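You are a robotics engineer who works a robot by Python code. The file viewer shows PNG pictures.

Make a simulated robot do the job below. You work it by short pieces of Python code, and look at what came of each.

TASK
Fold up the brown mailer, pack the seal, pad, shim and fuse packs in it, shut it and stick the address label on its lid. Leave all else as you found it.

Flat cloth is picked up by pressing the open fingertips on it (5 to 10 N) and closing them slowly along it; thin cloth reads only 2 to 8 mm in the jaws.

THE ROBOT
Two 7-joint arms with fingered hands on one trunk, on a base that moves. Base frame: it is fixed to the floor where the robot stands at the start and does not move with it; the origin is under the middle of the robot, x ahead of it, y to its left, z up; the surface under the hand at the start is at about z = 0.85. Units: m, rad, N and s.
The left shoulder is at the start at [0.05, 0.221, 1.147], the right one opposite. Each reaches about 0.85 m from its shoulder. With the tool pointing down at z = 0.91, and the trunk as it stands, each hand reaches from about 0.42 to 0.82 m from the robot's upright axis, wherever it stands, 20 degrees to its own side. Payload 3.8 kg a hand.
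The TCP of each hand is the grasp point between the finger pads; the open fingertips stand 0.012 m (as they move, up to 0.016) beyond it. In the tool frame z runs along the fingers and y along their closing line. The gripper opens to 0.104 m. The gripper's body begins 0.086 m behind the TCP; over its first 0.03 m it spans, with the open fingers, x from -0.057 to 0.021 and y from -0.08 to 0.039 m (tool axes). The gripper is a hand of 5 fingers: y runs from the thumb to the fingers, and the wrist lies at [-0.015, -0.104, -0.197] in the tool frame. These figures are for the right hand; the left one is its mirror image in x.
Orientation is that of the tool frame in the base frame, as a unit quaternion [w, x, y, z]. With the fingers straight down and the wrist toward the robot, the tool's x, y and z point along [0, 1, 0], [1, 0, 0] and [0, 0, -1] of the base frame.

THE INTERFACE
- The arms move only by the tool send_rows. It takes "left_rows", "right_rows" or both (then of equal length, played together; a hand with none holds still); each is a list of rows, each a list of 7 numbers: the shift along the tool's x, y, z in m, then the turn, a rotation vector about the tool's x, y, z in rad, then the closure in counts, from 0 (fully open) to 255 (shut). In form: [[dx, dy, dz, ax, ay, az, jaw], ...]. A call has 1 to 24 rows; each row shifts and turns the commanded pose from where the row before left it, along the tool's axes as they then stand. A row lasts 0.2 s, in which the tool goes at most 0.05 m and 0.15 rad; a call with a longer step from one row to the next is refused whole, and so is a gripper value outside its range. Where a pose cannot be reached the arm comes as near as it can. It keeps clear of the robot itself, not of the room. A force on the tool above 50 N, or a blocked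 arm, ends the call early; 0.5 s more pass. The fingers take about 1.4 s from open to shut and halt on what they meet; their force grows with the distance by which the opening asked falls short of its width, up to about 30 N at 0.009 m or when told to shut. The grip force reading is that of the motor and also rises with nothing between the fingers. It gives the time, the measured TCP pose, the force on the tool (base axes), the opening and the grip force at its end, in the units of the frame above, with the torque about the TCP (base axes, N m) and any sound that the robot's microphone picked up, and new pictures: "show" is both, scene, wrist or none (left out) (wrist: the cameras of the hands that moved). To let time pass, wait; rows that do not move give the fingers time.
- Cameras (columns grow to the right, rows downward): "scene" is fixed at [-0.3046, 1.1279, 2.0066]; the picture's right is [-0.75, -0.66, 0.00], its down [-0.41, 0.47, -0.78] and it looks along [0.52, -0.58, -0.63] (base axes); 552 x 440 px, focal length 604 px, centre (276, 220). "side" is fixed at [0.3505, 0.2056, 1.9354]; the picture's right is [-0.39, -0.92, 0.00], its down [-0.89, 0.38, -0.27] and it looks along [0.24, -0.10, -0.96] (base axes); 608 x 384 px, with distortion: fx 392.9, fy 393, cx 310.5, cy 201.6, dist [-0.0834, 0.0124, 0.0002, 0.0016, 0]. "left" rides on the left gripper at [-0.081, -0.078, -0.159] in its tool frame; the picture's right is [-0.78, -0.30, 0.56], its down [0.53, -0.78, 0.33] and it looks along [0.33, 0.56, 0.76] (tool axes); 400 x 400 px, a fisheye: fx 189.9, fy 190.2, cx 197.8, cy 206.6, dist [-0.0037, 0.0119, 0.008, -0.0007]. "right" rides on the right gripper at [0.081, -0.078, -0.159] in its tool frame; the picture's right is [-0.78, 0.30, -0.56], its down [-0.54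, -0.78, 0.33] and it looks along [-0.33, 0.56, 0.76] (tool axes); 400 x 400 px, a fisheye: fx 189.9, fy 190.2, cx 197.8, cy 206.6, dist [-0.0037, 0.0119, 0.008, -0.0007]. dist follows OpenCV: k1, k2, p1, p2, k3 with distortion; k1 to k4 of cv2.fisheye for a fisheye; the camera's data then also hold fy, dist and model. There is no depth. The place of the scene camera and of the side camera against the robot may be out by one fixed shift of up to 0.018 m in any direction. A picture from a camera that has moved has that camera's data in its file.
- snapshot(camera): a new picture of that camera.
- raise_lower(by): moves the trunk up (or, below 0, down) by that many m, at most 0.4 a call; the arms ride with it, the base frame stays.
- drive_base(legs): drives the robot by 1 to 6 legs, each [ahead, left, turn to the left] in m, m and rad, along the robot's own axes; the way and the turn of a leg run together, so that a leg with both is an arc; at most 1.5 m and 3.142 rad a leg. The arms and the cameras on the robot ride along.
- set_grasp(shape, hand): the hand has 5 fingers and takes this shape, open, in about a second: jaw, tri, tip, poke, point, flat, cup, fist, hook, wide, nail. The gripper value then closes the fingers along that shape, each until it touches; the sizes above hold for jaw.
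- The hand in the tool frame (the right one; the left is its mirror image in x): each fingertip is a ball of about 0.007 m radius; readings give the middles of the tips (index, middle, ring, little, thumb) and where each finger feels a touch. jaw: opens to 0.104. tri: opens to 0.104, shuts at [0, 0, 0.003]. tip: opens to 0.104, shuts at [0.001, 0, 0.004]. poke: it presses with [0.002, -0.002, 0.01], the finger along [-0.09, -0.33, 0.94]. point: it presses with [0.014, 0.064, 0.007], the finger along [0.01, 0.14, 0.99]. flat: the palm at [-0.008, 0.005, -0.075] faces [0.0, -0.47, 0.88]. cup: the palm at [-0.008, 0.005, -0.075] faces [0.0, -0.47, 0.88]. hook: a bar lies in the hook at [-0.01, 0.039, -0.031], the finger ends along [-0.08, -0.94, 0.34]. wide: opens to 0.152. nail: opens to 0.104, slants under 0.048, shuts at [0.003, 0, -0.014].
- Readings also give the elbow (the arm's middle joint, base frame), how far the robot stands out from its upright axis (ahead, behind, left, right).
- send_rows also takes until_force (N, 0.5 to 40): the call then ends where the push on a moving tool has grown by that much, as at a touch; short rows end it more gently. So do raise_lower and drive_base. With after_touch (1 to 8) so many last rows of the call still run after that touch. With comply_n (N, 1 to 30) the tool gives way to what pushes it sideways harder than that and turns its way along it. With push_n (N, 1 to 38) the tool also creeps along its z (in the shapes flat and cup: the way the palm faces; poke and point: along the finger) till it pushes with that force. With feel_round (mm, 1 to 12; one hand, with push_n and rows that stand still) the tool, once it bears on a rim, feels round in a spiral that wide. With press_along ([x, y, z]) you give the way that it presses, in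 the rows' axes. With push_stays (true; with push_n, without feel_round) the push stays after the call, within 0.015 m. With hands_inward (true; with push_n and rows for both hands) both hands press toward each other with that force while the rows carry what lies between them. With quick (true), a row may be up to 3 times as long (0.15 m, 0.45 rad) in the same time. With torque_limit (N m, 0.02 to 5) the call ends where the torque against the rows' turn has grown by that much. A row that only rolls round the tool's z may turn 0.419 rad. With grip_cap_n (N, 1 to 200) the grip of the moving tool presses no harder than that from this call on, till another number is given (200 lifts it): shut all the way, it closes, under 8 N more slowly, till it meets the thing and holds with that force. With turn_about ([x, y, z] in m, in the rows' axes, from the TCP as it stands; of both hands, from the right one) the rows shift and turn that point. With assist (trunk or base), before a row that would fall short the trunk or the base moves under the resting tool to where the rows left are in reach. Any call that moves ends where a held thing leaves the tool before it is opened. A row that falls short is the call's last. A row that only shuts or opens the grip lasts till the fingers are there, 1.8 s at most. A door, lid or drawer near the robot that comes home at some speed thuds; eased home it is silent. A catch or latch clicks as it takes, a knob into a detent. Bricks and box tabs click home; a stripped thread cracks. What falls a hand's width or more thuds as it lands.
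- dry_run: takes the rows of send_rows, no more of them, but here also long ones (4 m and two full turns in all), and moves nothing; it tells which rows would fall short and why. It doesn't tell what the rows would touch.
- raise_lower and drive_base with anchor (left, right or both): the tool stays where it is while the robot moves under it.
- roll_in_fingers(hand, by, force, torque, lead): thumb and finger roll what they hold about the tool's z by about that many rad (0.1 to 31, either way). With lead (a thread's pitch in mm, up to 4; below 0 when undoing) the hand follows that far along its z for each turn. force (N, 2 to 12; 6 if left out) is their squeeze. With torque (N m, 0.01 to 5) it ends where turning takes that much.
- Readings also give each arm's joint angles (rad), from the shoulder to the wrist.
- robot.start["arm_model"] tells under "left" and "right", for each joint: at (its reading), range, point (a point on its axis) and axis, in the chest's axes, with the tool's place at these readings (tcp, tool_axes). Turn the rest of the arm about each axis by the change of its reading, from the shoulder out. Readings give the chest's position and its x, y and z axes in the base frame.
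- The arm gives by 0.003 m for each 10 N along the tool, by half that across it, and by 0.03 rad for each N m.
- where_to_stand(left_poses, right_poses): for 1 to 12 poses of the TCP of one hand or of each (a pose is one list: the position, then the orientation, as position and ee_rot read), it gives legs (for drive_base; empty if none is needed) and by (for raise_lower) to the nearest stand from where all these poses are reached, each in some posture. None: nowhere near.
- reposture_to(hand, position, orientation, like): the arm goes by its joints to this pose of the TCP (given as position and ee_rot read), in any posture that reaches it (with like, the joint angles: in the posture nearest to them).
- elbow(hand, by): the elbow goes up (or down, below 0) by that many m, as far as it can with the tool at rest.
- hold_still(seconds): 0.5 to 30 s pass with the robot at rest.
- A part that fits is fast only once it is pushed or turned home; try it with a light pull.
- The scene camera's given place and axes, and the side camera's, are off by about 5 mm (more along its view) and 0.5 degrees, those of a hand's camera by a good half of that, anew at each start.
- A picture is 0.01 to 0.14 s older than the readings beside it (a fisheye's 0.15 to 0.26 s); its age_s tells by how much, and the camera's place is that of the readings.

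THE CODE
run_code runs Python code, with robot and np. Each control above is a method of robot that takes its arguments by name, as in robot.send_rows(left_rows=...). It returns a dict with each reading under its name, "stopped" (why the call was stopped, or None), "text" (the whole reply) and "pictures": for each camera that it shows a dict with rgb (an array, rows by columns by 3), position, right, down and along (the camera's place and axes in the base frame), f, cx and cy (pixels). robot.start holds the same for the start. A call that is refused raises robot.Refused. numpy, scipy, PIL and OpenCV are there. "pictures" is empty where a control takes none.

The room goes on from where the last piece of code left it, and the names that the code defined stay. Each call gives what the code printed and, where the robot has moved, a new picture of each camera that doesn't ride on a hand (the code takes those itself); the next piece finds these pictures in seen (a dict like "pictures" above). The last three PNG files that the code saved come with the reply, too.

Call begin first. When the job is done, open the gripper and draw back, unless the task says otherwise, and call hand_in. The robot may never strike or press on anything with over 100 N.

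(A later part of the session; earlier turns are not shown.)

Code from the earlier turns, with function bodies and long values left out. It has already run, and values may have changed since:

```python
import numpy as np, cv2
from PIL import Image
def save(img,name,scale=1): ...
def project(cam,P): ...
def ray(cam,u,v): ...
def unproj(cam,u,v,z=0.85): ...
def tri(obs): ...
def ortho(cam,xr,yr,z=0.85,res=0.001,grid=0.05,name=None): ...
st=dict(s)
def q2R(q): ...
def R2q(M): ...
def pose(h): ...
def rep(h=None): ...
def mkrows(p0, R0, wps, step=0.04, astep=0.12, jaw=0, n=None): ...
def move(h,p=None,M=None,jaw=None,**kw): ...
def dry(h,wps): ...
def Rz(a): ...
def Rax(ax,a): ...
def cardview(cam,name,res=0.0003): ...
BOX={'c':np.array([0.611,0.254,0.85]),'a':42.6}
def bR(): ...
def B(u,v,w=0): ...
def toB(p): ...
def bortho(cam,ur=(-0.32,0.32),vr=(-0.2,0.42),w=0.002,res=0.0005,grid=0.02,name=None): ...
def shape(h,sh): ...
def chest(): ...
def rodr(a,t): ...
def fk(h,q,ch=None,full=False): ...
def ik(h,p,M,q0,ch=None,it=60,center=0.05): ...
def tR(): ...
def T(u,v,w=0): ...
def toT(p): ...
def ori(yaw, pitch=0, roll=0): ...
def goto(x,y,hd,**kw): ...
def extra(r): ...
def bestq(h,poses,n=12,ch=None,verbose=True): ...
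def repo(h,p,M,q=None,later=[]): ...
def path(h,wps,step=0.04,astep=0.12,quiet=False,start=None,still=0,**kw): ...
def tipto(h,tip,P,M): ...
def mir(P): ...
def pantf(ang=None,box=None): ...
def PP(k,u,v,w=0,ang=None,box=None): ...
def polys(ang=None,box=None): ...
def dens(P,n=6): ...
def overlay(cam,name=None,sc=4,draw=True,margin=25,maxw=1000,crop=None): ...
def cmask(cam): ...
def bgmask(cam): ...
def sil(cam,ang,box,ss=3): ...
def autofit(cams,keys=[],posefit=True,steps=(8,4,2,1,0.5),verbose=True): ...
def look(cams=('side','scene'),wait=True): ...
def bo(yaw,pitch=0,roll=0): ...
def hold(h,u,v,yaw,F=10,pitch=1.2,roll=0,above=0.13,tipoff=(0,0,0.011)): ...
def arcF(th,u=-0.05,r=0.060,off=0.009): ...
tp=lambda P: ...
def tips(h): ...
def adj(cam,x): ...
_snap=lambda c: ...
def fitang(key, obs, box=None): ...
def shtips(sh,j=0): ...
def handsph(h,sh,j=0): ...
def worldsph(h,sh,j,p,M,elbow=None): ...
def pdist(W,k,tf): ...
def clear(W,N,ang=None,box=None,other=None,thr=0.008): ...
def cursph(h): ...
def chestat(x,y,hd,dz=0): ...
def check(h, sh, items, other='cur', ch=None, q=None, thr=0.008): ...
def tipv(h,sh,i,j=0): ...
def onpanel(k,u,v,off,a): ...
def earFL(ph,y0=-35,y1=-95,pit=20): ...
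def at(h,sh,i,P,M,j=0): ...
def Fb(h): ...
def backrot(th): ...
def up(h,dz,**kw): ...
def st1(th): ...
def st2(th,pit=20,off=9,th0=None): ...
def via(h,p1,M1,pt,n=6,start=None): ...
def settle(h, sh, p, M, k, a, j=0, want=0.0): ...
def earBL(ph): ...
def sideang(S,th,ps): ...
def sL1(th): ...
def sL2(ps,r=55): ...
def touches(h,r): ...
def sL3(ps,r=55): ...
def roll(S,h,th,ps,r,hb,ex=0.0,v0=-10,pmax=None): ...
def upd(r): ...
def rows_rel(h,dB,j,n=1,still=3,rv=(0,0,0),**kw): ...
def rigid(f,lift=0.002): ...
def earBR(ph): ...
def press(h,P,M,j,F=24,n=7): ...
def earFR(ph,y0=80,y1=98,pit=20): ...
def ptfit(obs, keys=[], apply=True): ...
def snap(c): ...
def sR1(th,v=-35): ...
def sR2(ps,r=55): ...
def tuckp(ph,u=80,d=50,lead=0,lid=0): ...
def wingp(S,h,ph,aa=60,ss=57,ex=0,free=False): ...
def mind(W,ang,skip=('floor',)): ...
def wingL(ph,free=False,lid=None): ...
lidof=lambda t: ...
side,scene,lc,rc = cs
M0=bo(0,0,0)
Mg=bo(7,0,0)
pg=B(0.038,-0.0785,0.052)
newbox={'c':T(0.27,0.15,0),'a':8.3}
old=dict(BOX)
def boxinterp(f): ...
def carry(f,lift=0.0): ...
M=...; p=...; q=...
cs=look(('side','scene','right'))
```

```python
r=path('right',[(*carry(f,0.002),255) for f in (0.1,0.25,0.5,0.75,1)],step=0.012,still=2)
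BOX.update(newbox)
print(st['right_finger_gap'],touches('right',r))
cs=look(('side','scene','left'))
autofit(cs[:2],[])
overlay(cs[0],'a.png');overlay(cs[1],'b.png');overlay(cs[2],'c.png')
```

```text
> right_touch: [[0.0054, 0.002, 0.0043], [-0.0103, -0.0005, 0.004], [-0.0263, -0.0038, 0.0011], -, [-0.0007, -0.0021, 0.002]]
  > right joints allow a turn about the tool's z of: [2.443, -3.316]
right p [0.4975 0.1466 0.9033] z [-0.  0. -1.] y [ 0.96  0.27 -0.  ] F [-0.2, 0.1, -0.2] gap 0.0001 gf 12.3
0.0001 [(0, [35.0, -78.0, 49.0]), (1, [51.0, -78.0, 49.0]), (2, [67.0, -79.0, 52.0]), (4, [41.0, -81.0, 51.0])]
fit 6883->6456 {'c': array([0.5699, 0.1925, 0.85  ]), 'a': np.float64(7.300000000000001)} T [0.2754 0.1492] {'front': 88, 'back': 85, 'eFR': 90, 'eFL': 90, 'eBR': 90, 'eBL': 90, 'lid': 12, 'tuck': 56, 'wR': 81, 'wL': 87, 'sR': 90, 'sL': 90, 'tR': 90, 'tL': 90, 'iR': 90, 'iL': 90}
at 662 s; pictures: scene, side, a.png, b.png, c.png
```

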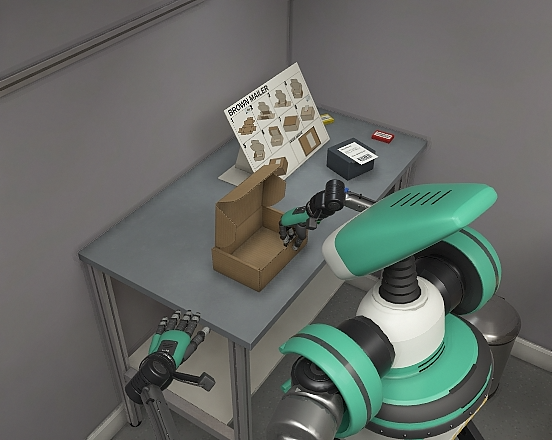

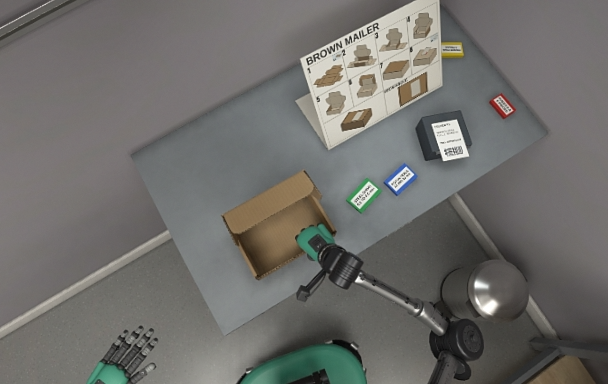

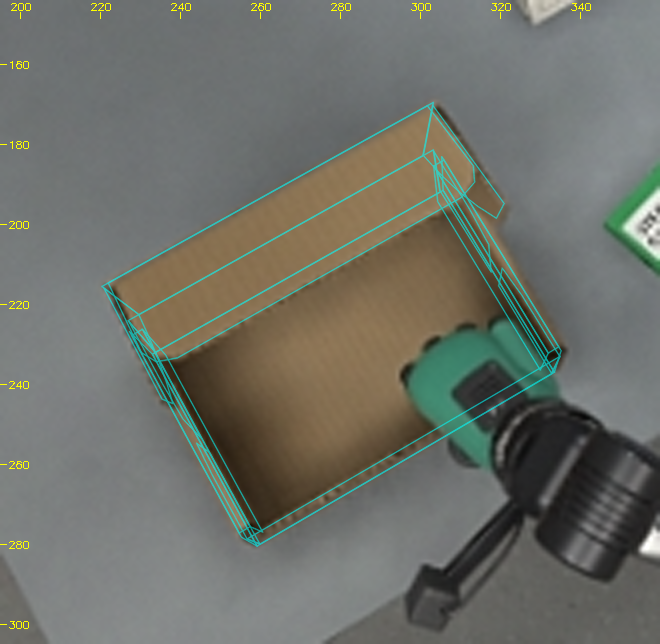

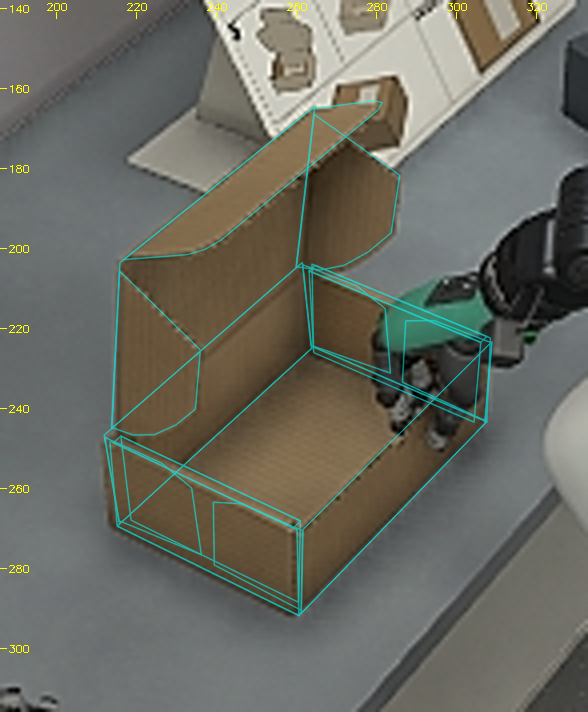

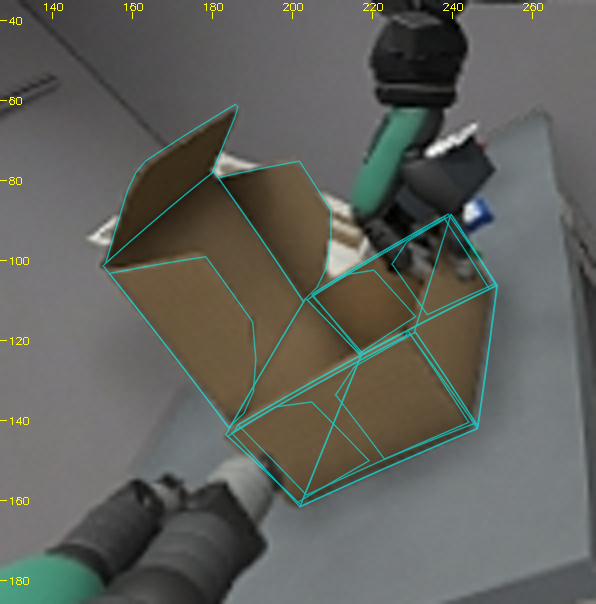

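```python
rows_rel('right',(0,0,-0.0015),255,n=1,still=1)
rows_rel('right',(0,0,0),215,n=1,still=1)
rows_rel('right',(0,0,0),150,n=1,still=1)
p,M=pose('right')
r=path('right',[(p+[0,0,0.08],M,150),(np.array([0.50,-0.02,1.0]),ori(0,0,0),60)],step=0.03)
cs=look(('side','scene','right'))
autofit(cs[:2],[])
def zoom(cam,P,half=30,sc=8,pts=None):
    uv=project(cam,np.array([P]))[0];x0,y0=int(uv[0]-half),int(uv[1]-half)
    H,W=cam['rgb'].shape[:2];x0=max(0,min(x0,W-2*half));y0=max(0,min(y0,H-2*half))
    img=cv2.resize(cam['rgb'][y0:y0+2*half,x0:x0+2*half],None,fx=sc,fy=sc,interpolation=cv2.INTER_CUBIC)
    if pts is not None:
        for Pl in pts:
            q_=project(cam,dens(np.array(Pl)));cv2.polylines(img,[np.round((q_-[x0,y0])*sc*8).astype(np.int32)],True,(255,0,255),1,cv2.LINE_AA,3)
    for x in range((x0//10+1)*10,x0+2*half,10): cv2.putText(img,str(x),(int((x-x0)*sc)-10,10),0,0.35,(255,255,0),1);cv2.line(img,(int((x-x0)*sc),12),(int((x-x0)*sc),18),(255,255,0))
    for y in range((y0//10+1)*10,y0+2*half,10): cv2.putText(img,str(y),(8,int((y-y0)*sc)+4),0,0.35,(255,255,0),1);cv2.line(img,(0,int((y-y0)*sc)),(6,int((y-y0)*sc)),(255,255,0))
    return img
Image.fromarray(np.hstack([zoom(c,(0.586,-0.118,0.86),45,7) for c in cs[:2]])).save('a.png')
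save(cs[2]['rgb'],'c.png',2.5)
```

```text
255 F [0.7 0.  2.2] gap 0.0001 12.0 tcp [ 35. -78.  52.] [(0, [28.0, -77.0, 48.0]), (1, [44.0, -76.0, 49.0]), (2, [62.0, -78.0, 51.0]), (4, [36.0, -80.0, 50.0])] None
215 F [0.1 0.2 0.5] gap 0.0149 0.1 tcp [ 35. -77.  51.] [] None
150 F [ 0.  -0.3  0.2] gap 0.0399 0.1 tcp [ 35. -77.  51.] [] None
  > right joints allow a turn about the tool's z of: [2.793, -1.92]
right p [ 0.4989 -0.0177  1.0004] z [-0.  0. -1.] y [ 1. -0. -0.] F [1.2, 1.4, 0.6] gap 0.0797 gf 0.0
fit 6222->6222 {'c': array([0.5689, 0.1925, 0.85  ]), 'a': np.float64(7.300000000000001)} T [0.2753 0.1482] {'front': 88, 'back': 85, 'eFR': 90, 'eFL': 90, 'eBR': 90, 'eBL': 90, 'lid': 12, 'tuck': 56, 'wR': 81, 'wL': 87, 'sR': 90, 'sL': 90, 'tR': 90, 'tL': 90, 'iR': 90, 'iL': 90}
at 669 s; pictures: scene, side, a.png, c.png
```

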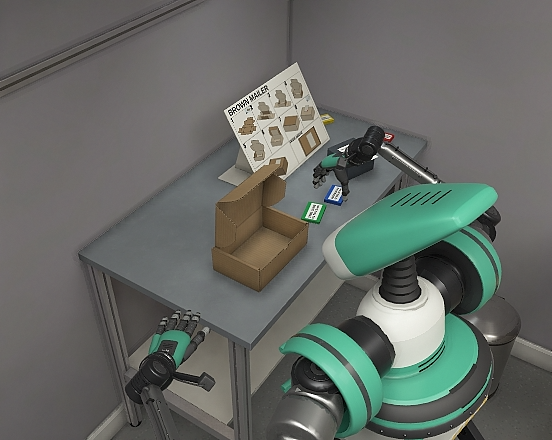

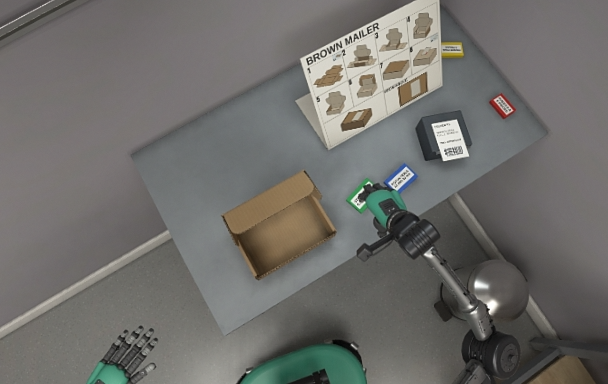

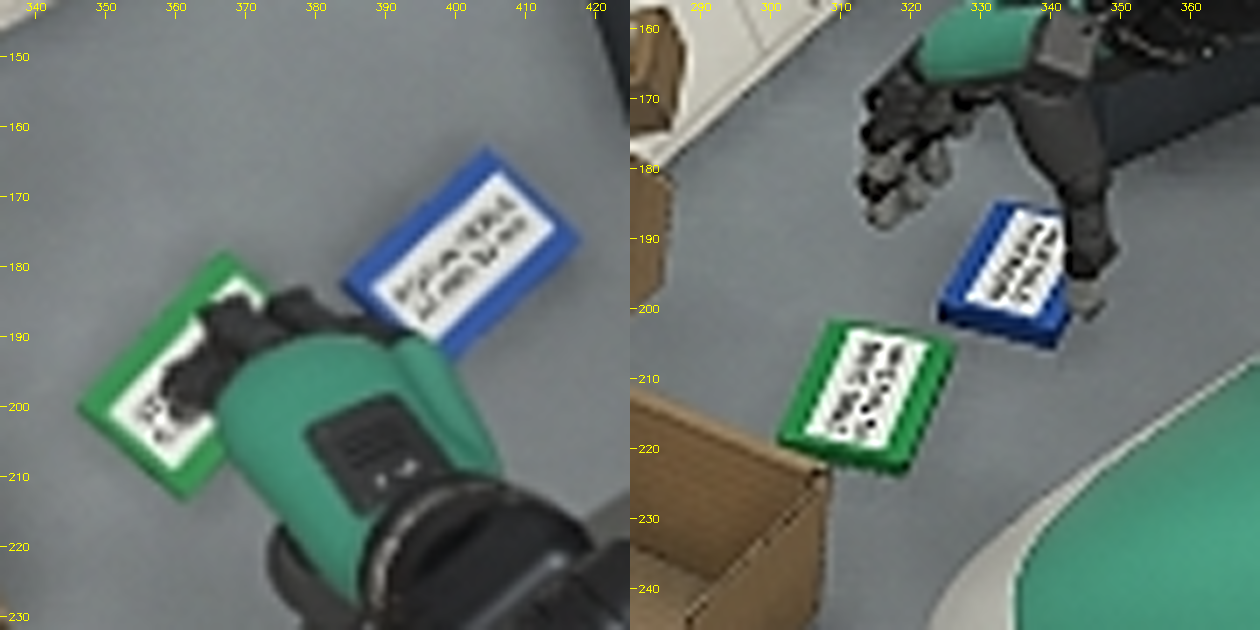

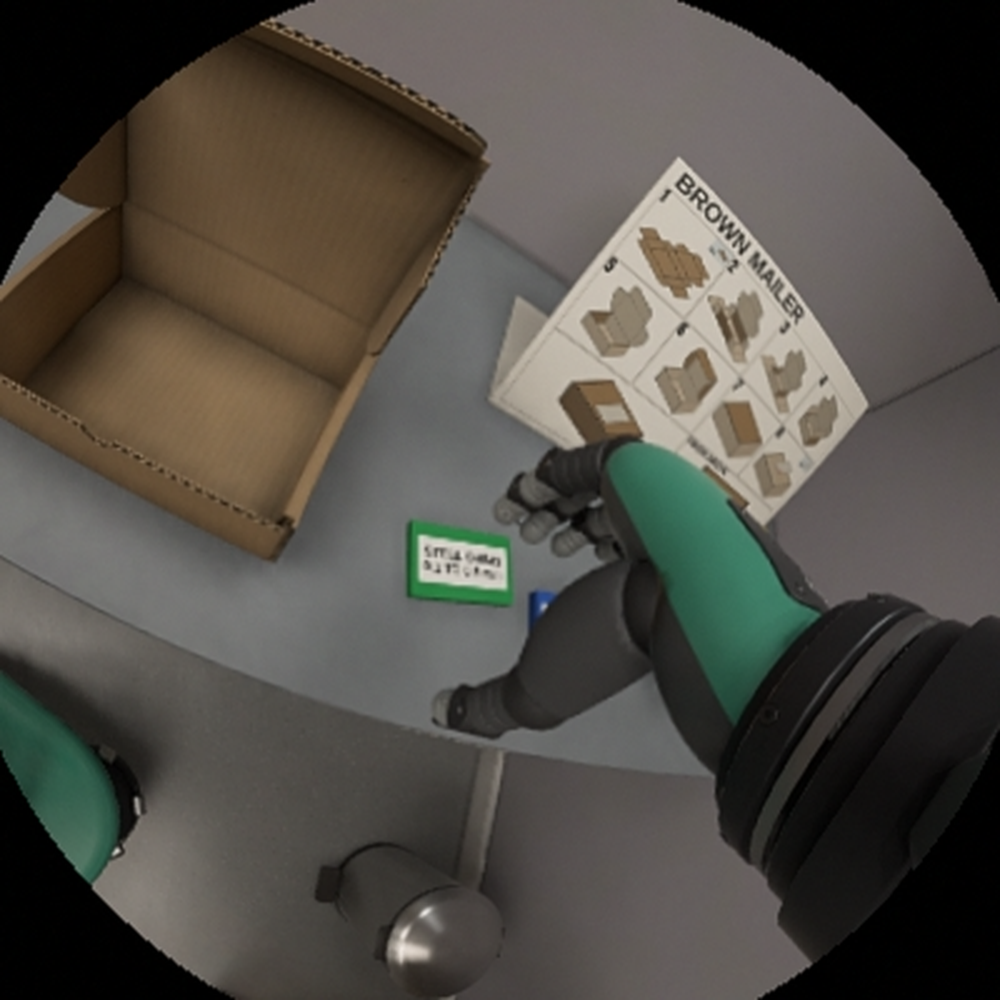

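```python
from scipy.optimize import minimize
def cuboid(x):
    cx,cy,a,L,W,H=x[:6];z0=x[6] if len(x)>6 else 0.85
    P=np.array([[sx*W/2,sy*L/2,sz*H] for sz in (0,1) for sx,sy in ((-1,-1),(1,-1),(1,1),(-1,1))])
    return P@Rz(a).T+[cx,cy,z0]
def cubedges(x):
    P=cuboid(x);return [P[:4],P[4:]]+[P[[i,i+4]] for i in range(4)]
def colmask(cam,col):
    hsv=cv2.cvtColor(cam['rgb'],cv2.COLOR_RGB2HSV).astype(float);h,s,v=hsv[...,0]*2,hsv[...,1]/255,hsv[...,2]/255
    h0={'green':135,'blue':222,'red':358,'yellow':52}[col];dh=np.abs((h-h0+180)%360-180)
    return (dh<{'green':17,'blue':18,'red':14,'yellow':10}[col])&(s>0.42)&(v>0.12)
def packobs(cam,col,x,half=30):
    uv=project(cam,[x[0],x[1],0.86])[0];m=colmask(cam,col).astype(np.uint8)
    Y,X=np.nonzero(m);k=np.hypot(X-uv[0],Y-uv[1])<half
    pts=np.c_[X[k],Y[k]].astype(np.float32)+0.5
    th=np.linspace(0,2*np.pi,48,endpoint=False);D=np.c_[np.cos(th),np.sin(th)]
    return D,(pts@D.T).max(0)+0.2
from scipy.optimize import least_squares
def packfit(cams,col,x0,half=30,fix=(),off=True):
    obs=[packobs(c,col,x0,half if np.isscalar(half) else half[i]) for i,c in enumerate(cams)]
    x0=np.array(x0,float);sc=np.array([.001,.001,1,.001,.001,.001])
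    def f(y):
        x=x0.copy();x[:6]+=y[:6]*sc;res=[]
        for i,(c,(D,s)) in enumerate(zip(cams,obs)):
            uv=project(c,cuboid(x))+y[6+2*i:8+2*i];res+=list((uv@D.T).max(0)-s)
        return np.r_[res,y[6:]*(1.0 if off else 100),[y[i]*100 for i in fix]]
    s=least_squares(f,np.zeros(6+2*len(cams)),loss='soft_l1');x=x0.copy();x[:6]+=s.x[:6]*sc
    print(col,x.round(4),'off',s.x[6:].round(1),'rms %.2f'%np.sqrt(np.mean(s.fun**2)));return x
PK={}
PK['green']=packfit([side,scene],'green',[0.585,-0.058,25,0.09,0.058,0.015],25)
PK['blue']=packfit([side,scene],'blue',[0.587,-0.178,20,0.088,0.058,0.02],25)
PK['red']=packfit([side,scene],'red',[0.675,-0.58,-75,0.075,0.05,0.02],22)
PK['yellow']=packfit([side],'yellow',[0.92,-0.535,-20,0.085,0.047,0.02],22,fix=(5,))
packfit([cs[2]],'green',PK['green'],30)
Image.fromarray(np.vstack([np.hstack([zoom(c,(*PK[k][:2],0.86),25,7,cubedges(PK[k])) for k in PK]) for c in (side,scene)])).save('a.png')
```

```text
green [ 0.5838 -0.0609 23.3564  0.0851  0.0546  0.0092] off [ 0.9 -0.1 -0.8  0.9] rms 0.29
blue [ 0.5849 -0.1795 18.6287  0.0807  0.053   0.0125] off [ 0.8 -0.1 -0.7  1. ] rms 0.25
red [  0.6757  -0.5875 -79.9423   0.0673   0.0445   0.011 ] off [ 1.  -0.1 -1.2  1.3] rms 0.32
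yellow [  0.9144  -0.5397 -22.413    0.0628   0.0448   0.02  ] off [-0.  0.] rms 0.36
green [ 0.5863 -0.0606 24.1558  0.0856  0.0538  0.0076] off [ 0. -0.] rms 0.20
at 669 s; pictures: a.png
```

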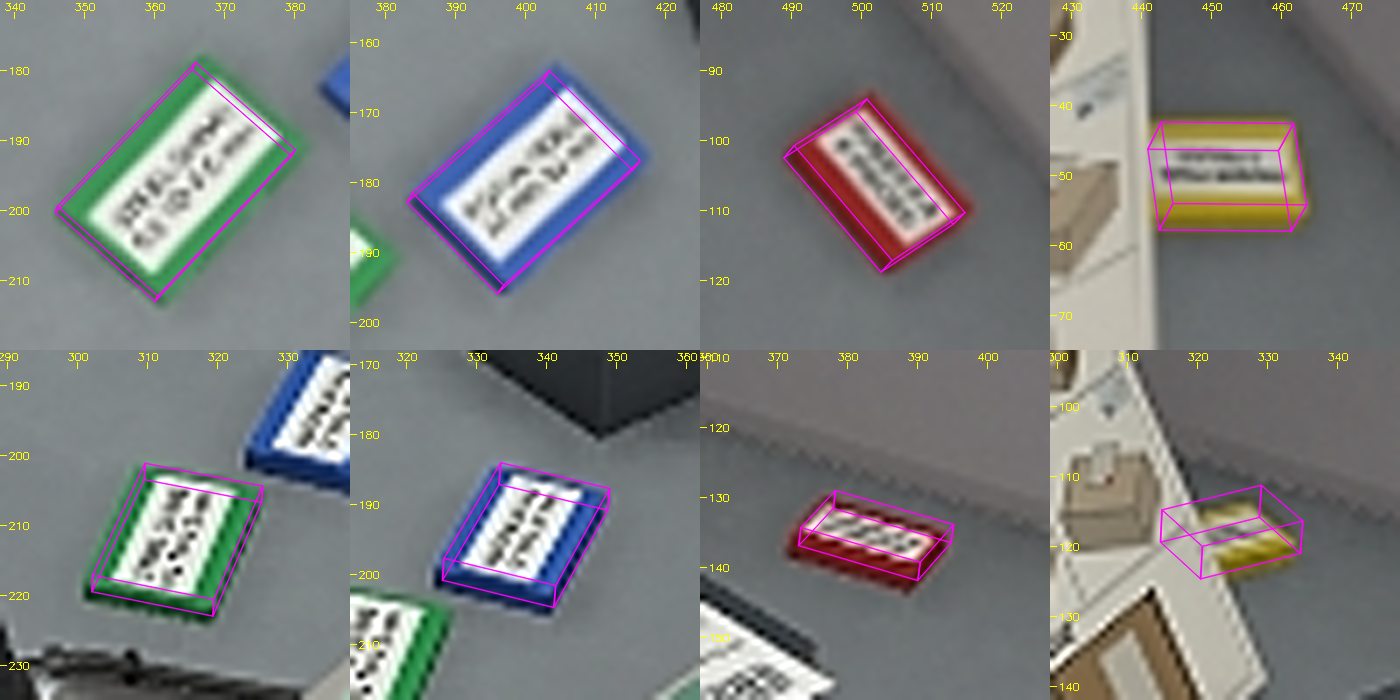

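```python
print(st['stands out'],st['trunk travel left (down, up)'],st['chest position'],st['chest axes'])
o=ortho(side,(-0.3,0.7),(-0.85,0.8),z=0.03,res=0.002,grid=0.1,name='a.png')
o=ortho(side,(-0.3,0.7),(-0.85,0.8),z=0.2,res=0.002,grid=0.1,name='b.png')
py=[0.916,-0.53,0.864];My=ori(-22,0,0)
def P7(p,M): return list(map(float,p))+list(R2q(M))
r=robot.where_to_stand(right_poses=[P7(py,My),P7(np.array(py)+[0,0,0.08],My),P7([0.676,-0.588,0.864],ori(10))]);print(r['text'] if isinstance(r,dict) else r)
for x,y,hd in [(0.2,-0.03,8),(0.18,-0.03,0),(0.15,-0.03,-10),(0.12,0.0,-20)]:
    ch=chestat(x,y,hd)
    for lab,p,M in [('yellow',py,My),('yellow p8',py,ori(-22,8)),('red',[0.676,-0.588,0.864],ori(10))]:
        q,e,mg,el=ik('right',np.array(p),M,np.array(st['right_joint angles']),ch,center=0.02);print((x,y,hd),lab,round(e,4),round(mg,2),q.round(2))
```

```text
[0.6, 0.382, 0.564, 0.562] [-0.203, 0.254] [0.0141, 0.3757, 1.1289] [[0.9841, -0.0565, -0.1682], [0.0573, 0.9984, 0.0], [0.1679, -0.0096, 0.9858]]
legs: [[0.375, -0.375, 0.0]]
by: 0.0
(0.2, -0.03, 8) yellow 0.0 0.8 [ 1.12  0.86 -0.42  0.84  0.71 -1.1   0.23]
(0.2, -0.03, 8) yellow p8 0.0 1.01 [ 0.92  0.93 -0.35  1.05  0.67 -0.99  0.36]
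(0.2, -0.03, 8) red 0.0 0.68 [-0.21  0.94  0.86  1.57  1.27 -1.33 -0.5 ]
(0.18, -0.03, 0) yellow 0.0129 0.07 [ 1.58  0.45 -0.63  0.11  0.68 -0.87  0.  ]
(0.18, -0.03, 0) yellow p8 0.0 0.61 [ 1.28  0.61 -0.52  0.64  0.58 -0.9   0.22]
(0.18, -0.03, 0) red 0.0 0.91 [ 0.07  1.24  0.27  1.45  1.47 -1.09 -0.42]
(0.15, -0.03, -10) yellow 0.084 0.12 [ 1.57  0.24 -0.83  0.15  0.74 -0.84  0.11]
(0.15, -0.03, -10) yellow p8 0.0548 0.12 [ 1.55  0.25 -0.93  0.16  0.83 -0.68  0.15]
(0.15, -0.03, -10) red 0.0 0.81 [ 0.92  0.95 -0.4   1.18  1.27 -1.19 -0.47]
(0.12, 0.0, -20) yellow 0.1943 0.32 [ 1.49  0.14 -1.    0.35  0.7  -0.89  0.24]
(0.12, 0.0, -20) yellow p8 0.1697 0.32 [ 1.47  0.16 -1.15  0.35  0.78 -0.72  0.34]
(0.12, 0.0, -20) red 0.0 0.32 [ 1.47  0.45 -0.56  0.36  1.13 -1.15 -0.86]
at 669 s; pictures: scene, side, a.png, b.png
```

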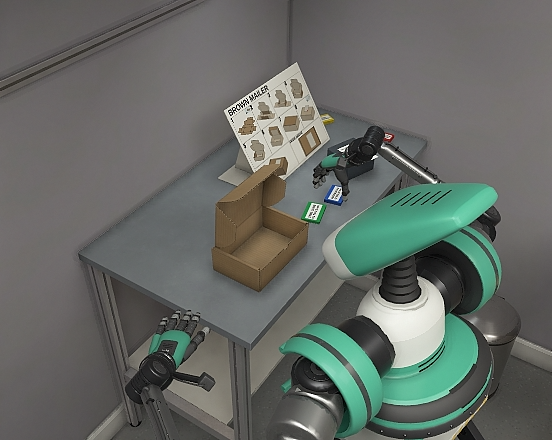

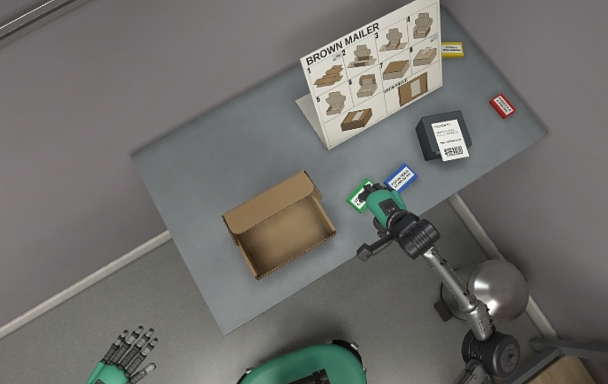

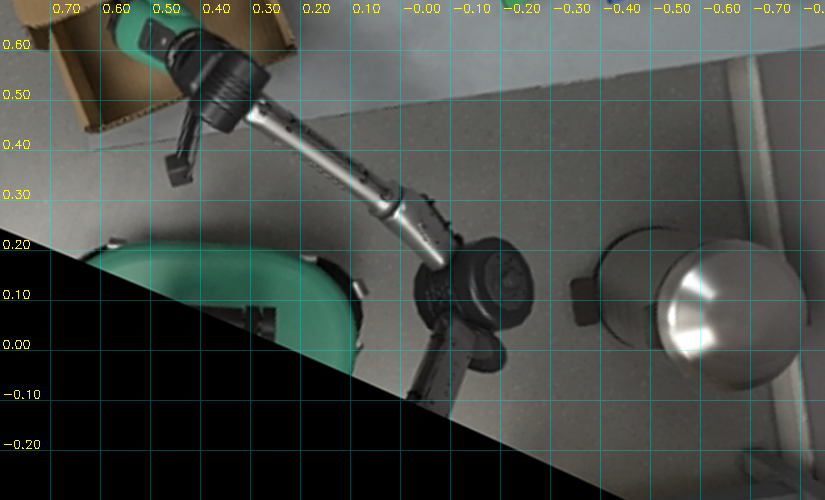

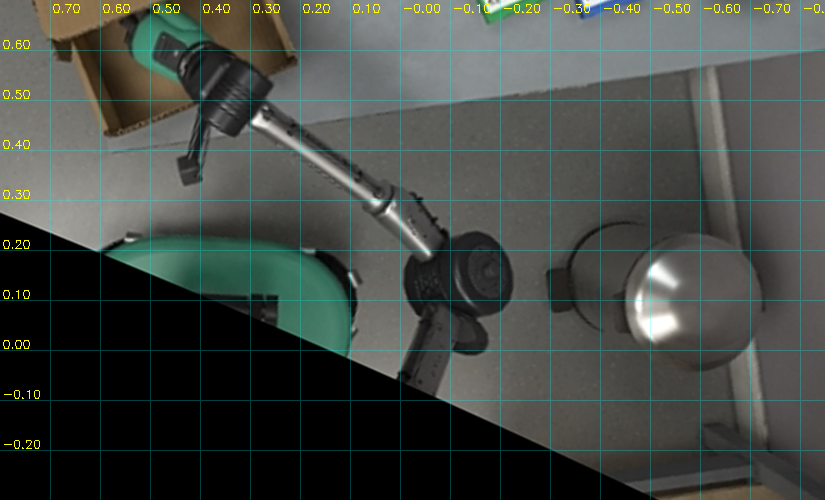

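```python
def robrel(p,yaw,pitch=0,roll=0,at_=None):
    X,Y,H=st['robot x, y, heading'] if at_ is None else at_
    return Rz(np.degrees(H))@np.array(p,float)+[X,Y,0],ori(np.degrees(H)+yaw,pitch,roll)
for x,y,hd in [(0.19,0.02,8.3)]:
    ch=chestat(x,y,hd)
    for lab,p,M in [('yellow',py,My),('yellow p4',py,ori(-22,4)),('yellow p8',py,ori(-22,8)),('red',[0.676,-0.588,0.864],ori(10)),('box',B(0,0,0.02),bo(0))]:
        q,e,mg,el=ik('right',np.array(p),M,np.array(st['right_joint angles']),ch,center=0.02);print((x,y,hd),lab,round(e,4),round(mg,2),q.round(2),el)
for x,y,hd in [(0.02,0.14,8.3),(0.0,0.1,8.3)]:
    ch=chestat(x,y,hd)
    for lab,p,M in [('blue',[0.585,-0.18,0.864],ori(18.6)),('green',[0.585,-0.06,0.864],ori(24)),('boxL',B(-0.045,0,0.02),bo(0)),('boxR',B(0.045,0,0.02),bo(0)),('box above',B(0,-0.08,0.125),bo(0))]:
        q,e,mg,el=ik('right',np.array(p),M,np.array(st['right_joint angles']),ch,center=0.02);print((x,y,hd),lab,round(e,4),round(mg,2),q.round(2),el)
shape('left','jaw')
pl,Ml=robrel((0.36,0.56,1.0),10,20)
r=repo('left',pl,Ml)
```

```text
(0.19, 0.02, 8.3) yellow 0.0 0.21 [ 1.46  0.74 -0.44  0.24  0.68 -0.92 -0.1 ] [ 0.5284 -0.3421  1.0869]
(0.19, 0.02, 8.3) yellow p4 0.0 0.56 [ 1.21  0.84 -0.39  0.6   0.71 -0.95  0.05] [ 0.4988 -0.3693  1.0445]
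(0.19, 0.02, 8.3) yellow p8 0.0 0.72 [ 1.08  0.89 -0.35  0.75  0.72 -0.91  0.13] [ 0.4801 -0.3823  1.0272]
(0.19, 0.02, 8.3) red 0.0 0.69 [-0.12  1.03  0.81  1.32  1.32 -1.32 -0.65] [ 0.3023 -0.4515  0.9912]
(0.19, 0.02, 8.3) box 0.0 0.14 [ 1.33  0.1  -1.44  1.92  0.55 -1.86  1.61] [ 0.5477 -0.1496  1.0091]
(0.02, 0.14, 8.3) blue 0.0 0.64 [ 0.18  1.32 -0.03  1.87  1.24 -0.99  0.15] [ 0.1833 -0.3448  1.0504]
(0.02, 0.14, 8.3) green 0.0 0.54 [ 0.61  1.09 -0.43  1.97  1.   -1.17  0.31] [ 0.234 -0.307  1.002]
(0.02, 0.14, 8.3) boxL 0.0 0.41 [ 1.21  0.32 -1.15  1.71  0.49 -1.6   1.14] [ 0.3704 -0.0979  0.99  ]
(0.02, 0.14, 8.3) boxR 0.0 0.45 [ 1.11  0.57 -1.02  1.89  0.54 -1.56  1.03] [ 0.3465 -0.1721  0.9819]
(0.02, 0.14, 8.3) box above 0.0 0.29 [ 1.62  0.59 -1.31  2.1   0.93 -1.72  1.4 ] [ 0.386  -0.1671  1.1001]
(0.0, 0.1, 8.3) blue 0.0 0.67 [ 0.49  1.18 -0.28  1.85  1.1  -1.1   0.21] [ 0.1941 -0.3641  1.0191]
(0.0, 0.1, 8.3) green 0.0 0.62 [ 0.77  0.96 -0.57  1.9   0.91 -1.23  0.35] [ 0.2464 -0.3183  0.9874]
(0.0, 0.1, 8.3) boxL 0.0 0.46 [ 1.27  0.18 -1.17  1.51  0.48 -1.55  1.12] [ 0.3565 -0.0959  1.0003]
(0.0, 0.1, 8.3) boxR 0.0 0.47 [ 1.17  0.43 -1.06  1.72  0.51 -1.54  1.03] [ 0.3426 -0.1717  0.9864]
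(0.0, 0.1, 8.3) box above 0.0 0.29 [ 1.62  0.44 -1.31  1.94  0.89 -1.72  1.37] [ 0.3769 -0.1662  1.097 ]
bestq (np.float64(-0.3843259629200695), np.float64(4.508516508320895e-16), array([-0.3439,  0.7209,  1.2243,  2.1289,  1.2237, -1.3123, -0.1343]), array([-0.0115,  0.8127,  0.9423]))
left p [0.392  0.9108 0.9999] z [ 0.35  0.04 -0.94] y [0.93 0.1  0.35] F [0.1, 0.8, 0.7] gap 0.0967 gf 0.1
[-0.661, 0.791, 1.337, 2.129, 1.351, -1.098, -0.068] [-0.0514, 0.8293, 0.9914]
at 675 s; pictures: scene, side
```

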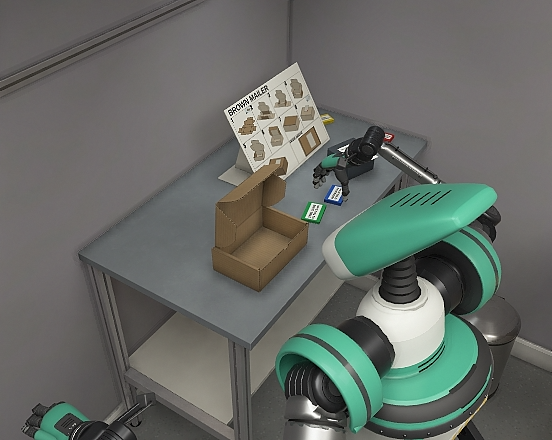

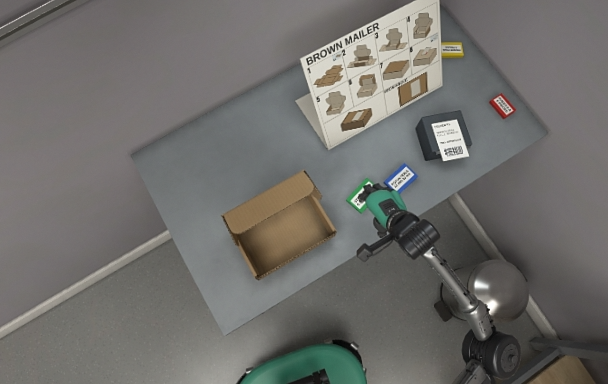

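```python
r=goto(0.0,0.14,8.3)
rep('right');rep('left')
r=move('right',[0.545,-0.205,0.96],ori(18.6),60,step=0.03,still=2)
cs=look(('side','scene','right'))
save(cs[2]['rgb'],'c.png',2.5)
```

```text
[0.0032, 0.1414, 0.152] None
right p [ 0.5751 -0.1394  0.9993] z [-0. -0. -1.] y [ 0.98  0.2  -0.  ] F [0.1, 0.0, 0.5] gap 0.0798 gf 0.0
left p [0.2782 0.7479 1.    ] z [ 0.32  0.11 -0.94] y [0.89 0.29 0.34] F [-0.5, 0.0, 0.4] gap 0.0967 gf 0.0
  > right joints allow a turn about the tool's z of: [1.396, -1.745]
right p [ 0.5482 -0.2055  0.9609] z [ 0.  0. -1.] y [0.95 0.32 0.  ] F [-0.1, 0.0, -0.4] gap 0.0798 gf 0.2
at 685 s; pictures: scene, side, c.png
```

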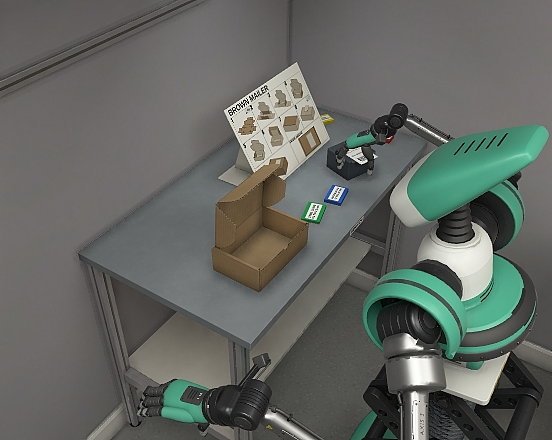

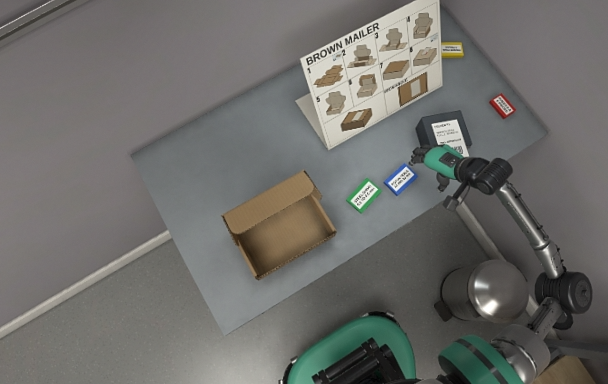

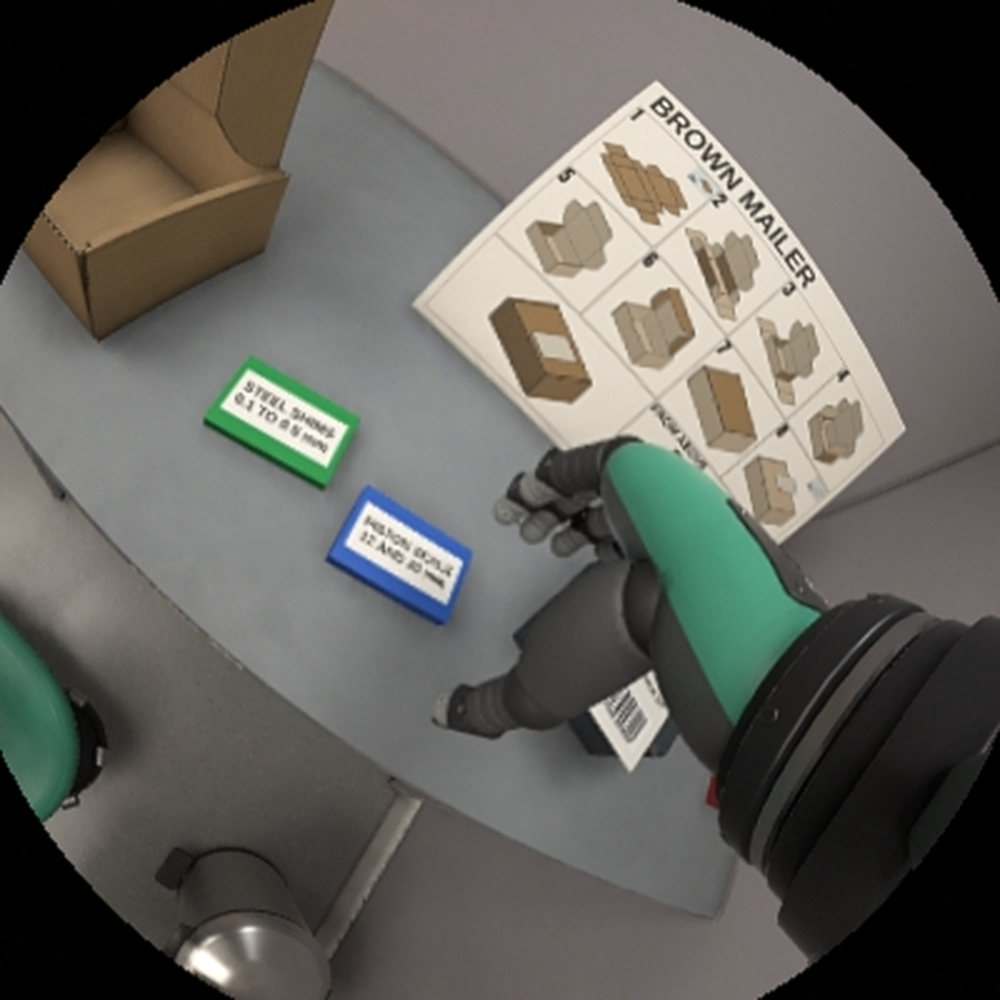

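```python
rc=cs[2]
g1=packfit([rc],'green',PK['green'],45);b1=packfit([rc],'blue',PK['blue'],45)
g2=packfit([cs[0],cs[1],rc],'green',PK['green'],[25,25,45]);b2=packfit([cs[0],cs[1],rc],'blue',PK['blue'],[25,25,45])
PK['green']=g2;PK['blue']=b2
def gpose(x,yaw=None,pitch=0,z=0.868,dx=0.003):
    M=ori(x[2] if yaw is None else yaw,pitch);p=np.array([x[0],x[1],z])+M[:,0]*dx;return p,M
p,M=gpose(b2)
r=path('right',[(p+[0,0,0.05],M,70)],step=0.03,still=2)
r=path('right',[(p+[0,0,0.008],M,70)],step=0.015,still=2)
print(tips('right'))
rc=look(('right',))[0]
packfit([rc],'blue',PK['blue'],70)
Image.fromarray(zoom(rc,(b2[0],b2[1],0.86),80,5,cubedges(b2))).save('c.png')
```

```text
green [ 0.5885 -0.0607 24.5126  0.0864  0.0549  0.0065] off [-0.  0.] rms 0.30
blue [ 0.5909 -0.1783 19.0024  0.0833  0.0531  0.0085] off [-0.1  0. ] rms 0.32
green [ 0.5867 -0.0616 24.2437  0.086   0.0547  0.0064] off [ 1.2  0.7  0.1  0.7  0.5 -0.9] rms 0.37
blue [ 0.5892 -0.1788 18.7955  0.0828  0.0528  0.0099] off [ 2.   0.8  0.5  1.1  0.1 -0.8] rms 0.36
  > right joints allow a turn about the tool's z of: [3.142, -1.92]
right p [ 0.5846 -0.1767  0.9182] z [-0. -0. -1.] y [ 0.95  0.32 -0.  ] F [-0.5, 0.6, -0.5] gap 0.0771 gf 0.1
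  > right joints allow a turn about the tool's z of: [1.571, -2.618]
right p [ 0.5884 -0.1754  0.8755] z [-0. -0. -1.] y [ 0.95  0.32 -0.  ] F [-0.4, 0.0, -0.3] gap 0.0773 gf 0.1
[[ 0.3527  0.0157  0.0212]
 [ 0.3695  0.019   0.0216]
 [ 0.3861  0.0223  0.0251]
 [ 0.4005  0.0262  0.0398]
 [ 0.377  -0.0723  0.0222]]
blue [ 0.5813 -0.1662 21.1973  0.0624  0.0424  0.0291] off [0.3 0.4] rms 2.01
at 691 s; pictures: scene, side, c.png
```

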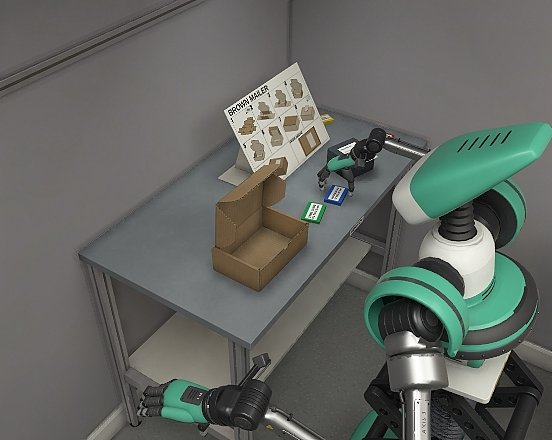

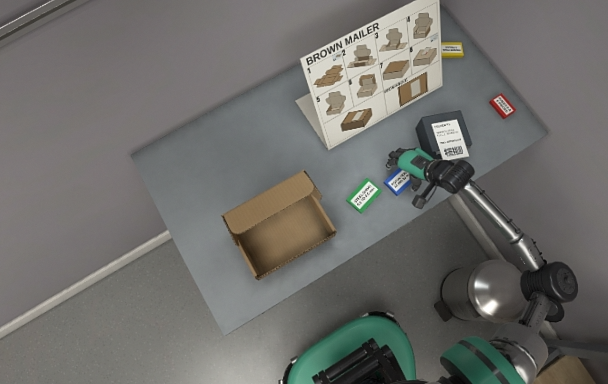

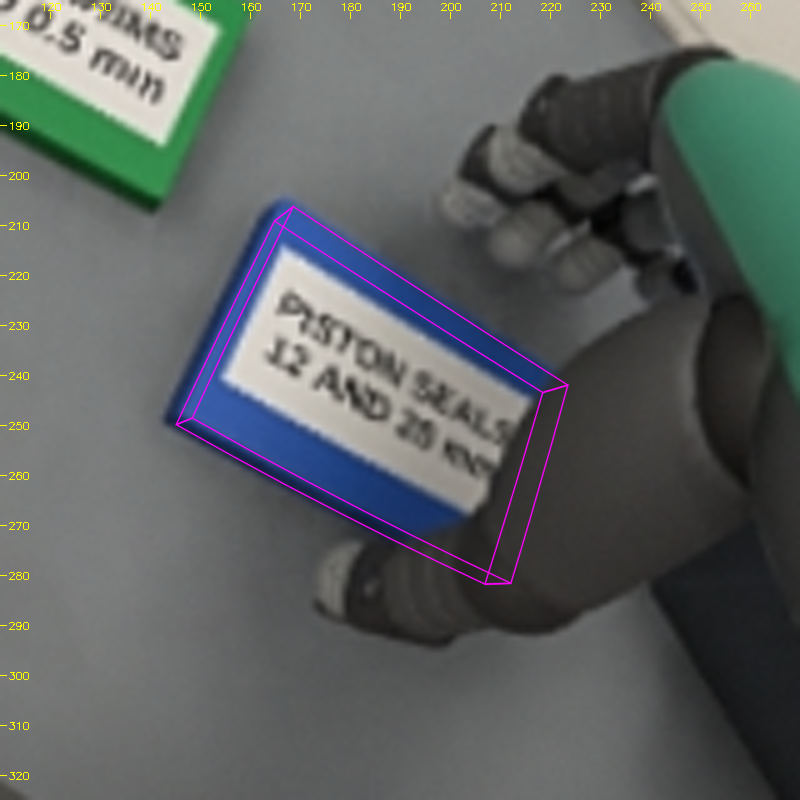

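```python
def grab(x,yaw=None,pitch=0,j=90,cap=10):
    p,M=gpose(x,yaw,pitch,z=0.856)
    r=path('right',[(p+[0,0,0.011],M,j)],step=0.01,still=2,quiet=True)
    r=move('right',p,M,j,step=0.002,until_force=2.5,quiet=True);print('touch',pose('right')[0].round(4),st['right_contact_force'],r['stopped'],tips('right')[:,2])
    rows_rel('right',(0,0,0.0015),j,n=1,still=1)
    rows_rel('right',(0,0,0),255,n=1,still=2,grip_cap_n=cap);print(tips('right')[:,2])
    p,M=pose('right')
    r=path('right',[(p+[0,0,0.016],M,255)],step=0.008,quiet=True,still=2);print('lifted',st['right_finger_gap'],st['right_contact_force'],st['right_touch'],r['stopped'])
    return p
z0=grab(b2)
p,M=pose('right')
r=path('right',[(p+[-0.02,0,0.07],M,255)],step=0.02,still=3)
cs=look(('side','scene','right'));save(cs[2]['rgb'],'c.png',2)
```

```text
touch [ 0.5883 -0.176   0.8618] [0.3, 0.6, 1.0] stopped in row 5 (right hand): the force on the tool changed by as much as was asked; the commanded pose now lies on the row's line, as far along as the tool got [0.0082 0.0087 0.0119 0.0253 0.0077]
90 F [ 0.7  0.1 -0.3] gap 0.0687 0.2 tcp [366. -28.  13.] [] None
255 F [ 0.1 -0.1 -0. ] gap 0.0484 10.3 tcp [366. -28.  13.] [(0, [356.0, -5.0, 9.0]), (1, [372.0, -2.0, 10.0]), (2, [389.0, 2.0, 13.0]), (4, [372.0, -57.0, 10.0])] None
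[0.0092 0.0095 0.0132 0.0257 0.0104]
lifted 0.048 [-0.2, 0.0, -0.7] [[0.0057, 0.0258, 0.004], [-0.0111, 0.024, 0.0047], [-0.028, 0.0242, 0.0002], None, [-0.0002, -0.0301, 0.0037]] None
  > right_touch: [[0.0054, 0.0248, 0.0044], [-0.0107, 0.0236, 0.0047], [-0.0279, 0.0243, -0.0001], -, [-0.0003, -0.0297, 0.0027]]
  > right joints allow a turn about the tool's z of: [1.396, -2.793]
right p [ 0.5675 -0.1763  0.9498] z [-0. -0. -1.] y [ 0.95  0.32 -0.  ] F [0.8, 0.4, -0.3] gap 0.048 gf 9.5
at 706 s; pictures: scene, side, c.png
```

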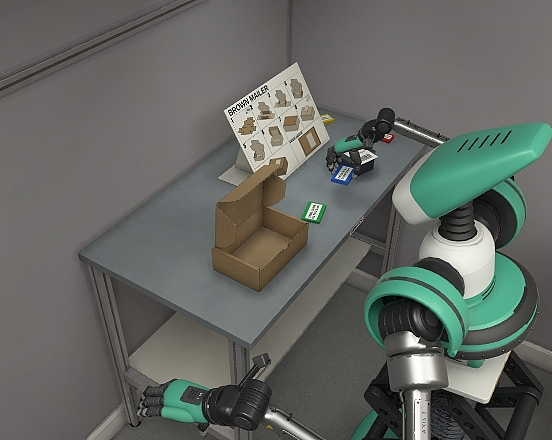

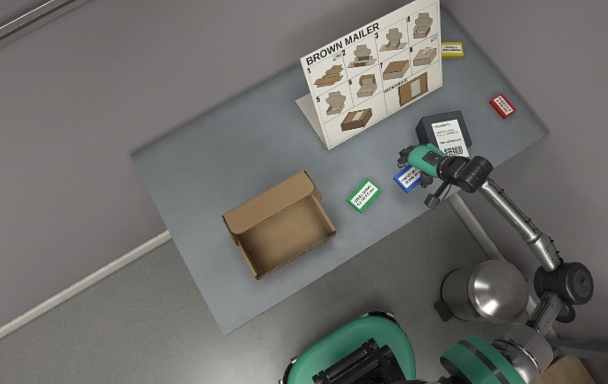

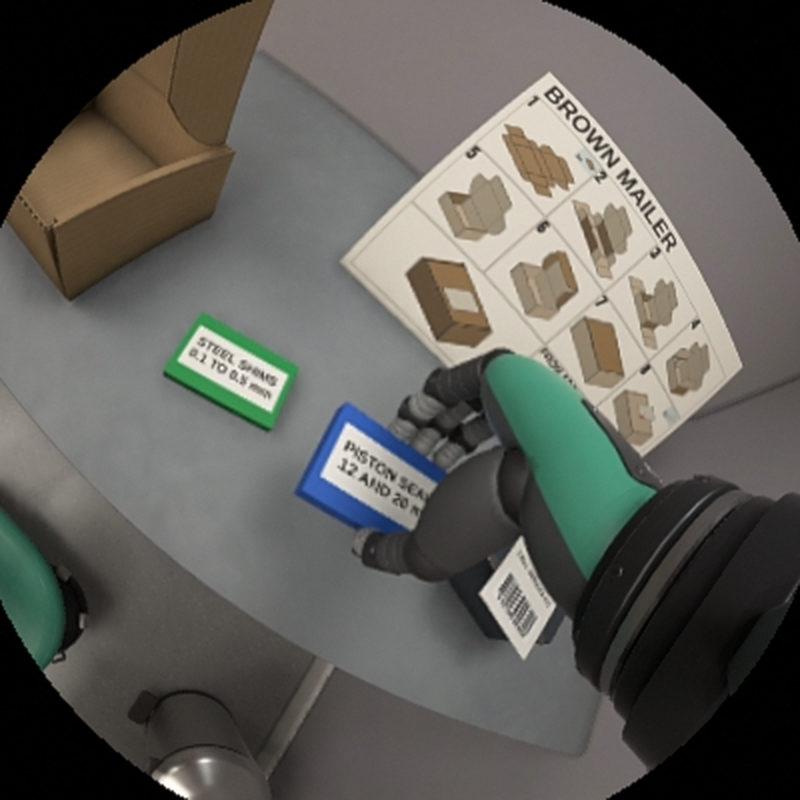

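```python
def inpath(u,v,yaw=0,pitch=0,wl=0.04):
    M=bo(yaw,pitch)
    return [(B(*q_),M,255) for q_ in [(0.2,-0.10,0.122),(u+0.02,-0.075,0.122),(u,-0.03,0.112),(u,-0.008,0.085),(u,v,0.055),(u,v,wl)]]
wp=inpath(-0.053,0.008)
check('right','jaw',[(str((toB(p)*1000).round()),p,M,128,{}) for p,M,j in wp+[(B(-0.053,0.008,0.016),bo(0),0)]],thr=0.016)
print(dry('right',wp))
```

```text
[ 200. -100.  122.] ik 0.21 []
[-33. -75. 122.] ik 0.33 []
[-53. -30. 112.] ik 0.50 []
[-53.  -8.  85.] ik 0.58 []
[-53.   8.  55.] ik 0.63 ['back-f1 10', 'lid-f1 7']
[-53.   8.  40.] ik 0.64 ['back-f1 7', 'lid-f1 9']
[-53.   8.  16.] ik 0.65 ['floor-tip1 2', 'front-th 16', 'back-f1 5', 'TABLE-tip1 4']
every row is in reach
right fingertips at the last pose, as now bent (base frame): [[0.598, 0.257, 0.886], [0.6, 0.24, 0.886], [0.602, 0.224, 0.889], [0.6, 0.208, 0.901], [0.534, 0.243, 0.887]]
at 708 s; pictures: scene, side
```

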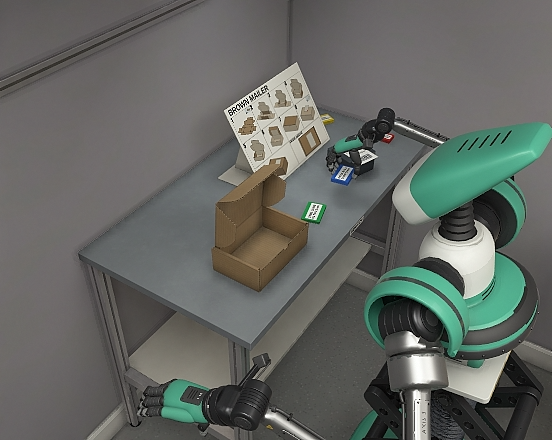

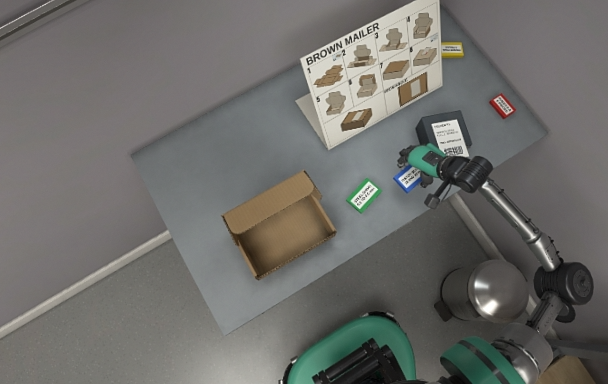

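```python
def put(u,v,wtouch,yaw=0,pitch=0,jopen=100):
    wp=inpath(u,v,yaw,pitch,wl=wtouch+0.012)
    r=path('right',wp[:3],step=0.025,quiet=True)
    if r['stopped']: print(r['stopped']);return
    r=path('right',wp[3:],step=0.012,quiet=True,still=2)
    print('above',(toB(pose('right')[0])*1000).round(),Fb('right'),st['right_finger_gap'],r['stopped'])
    if r['stopped']: return
    r=move('right',B(u,v,wtouch-0.006),wp[-1][1],255,step=0.002,until_force=1.5,quiet=True)
    print('touch',(toB(pose('right')[0])*1000).round(1),Fb('right'),r['stopped'])
    return wp
def out(wp,jopen=100):
    rows_rel('right',(0,0,0),jopen,n=1,still=2)
    r=path('right',[(p,M,jopen) for p,M,j in wp[::-1][:3]],step=0.012,quiet=True)
    r=path('right',[(p,M,jopen) for p,M,j in wp[::-1][3:]],step=0.03,still=2)
wp=put(-0.053,0.003,0.016)
cs=look(('side','scene','right'));save(cs[2]['rgb'],'c.png',2);overlay(cs[1],'b.png')
```

```text
above [-54.   4.  29.] [-0.3  0.4 -0.5] 0.0466 None
touch [-52.5   2.1  16.4] [0.3 0.2 0. ] stopped in row 9 (right hand): the force on the tool changed by as much as was asked; the commanded pose now lies on the row's line, as far along as the tool got
at 723 s; pictures: scene, side, c.png, b.png
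```

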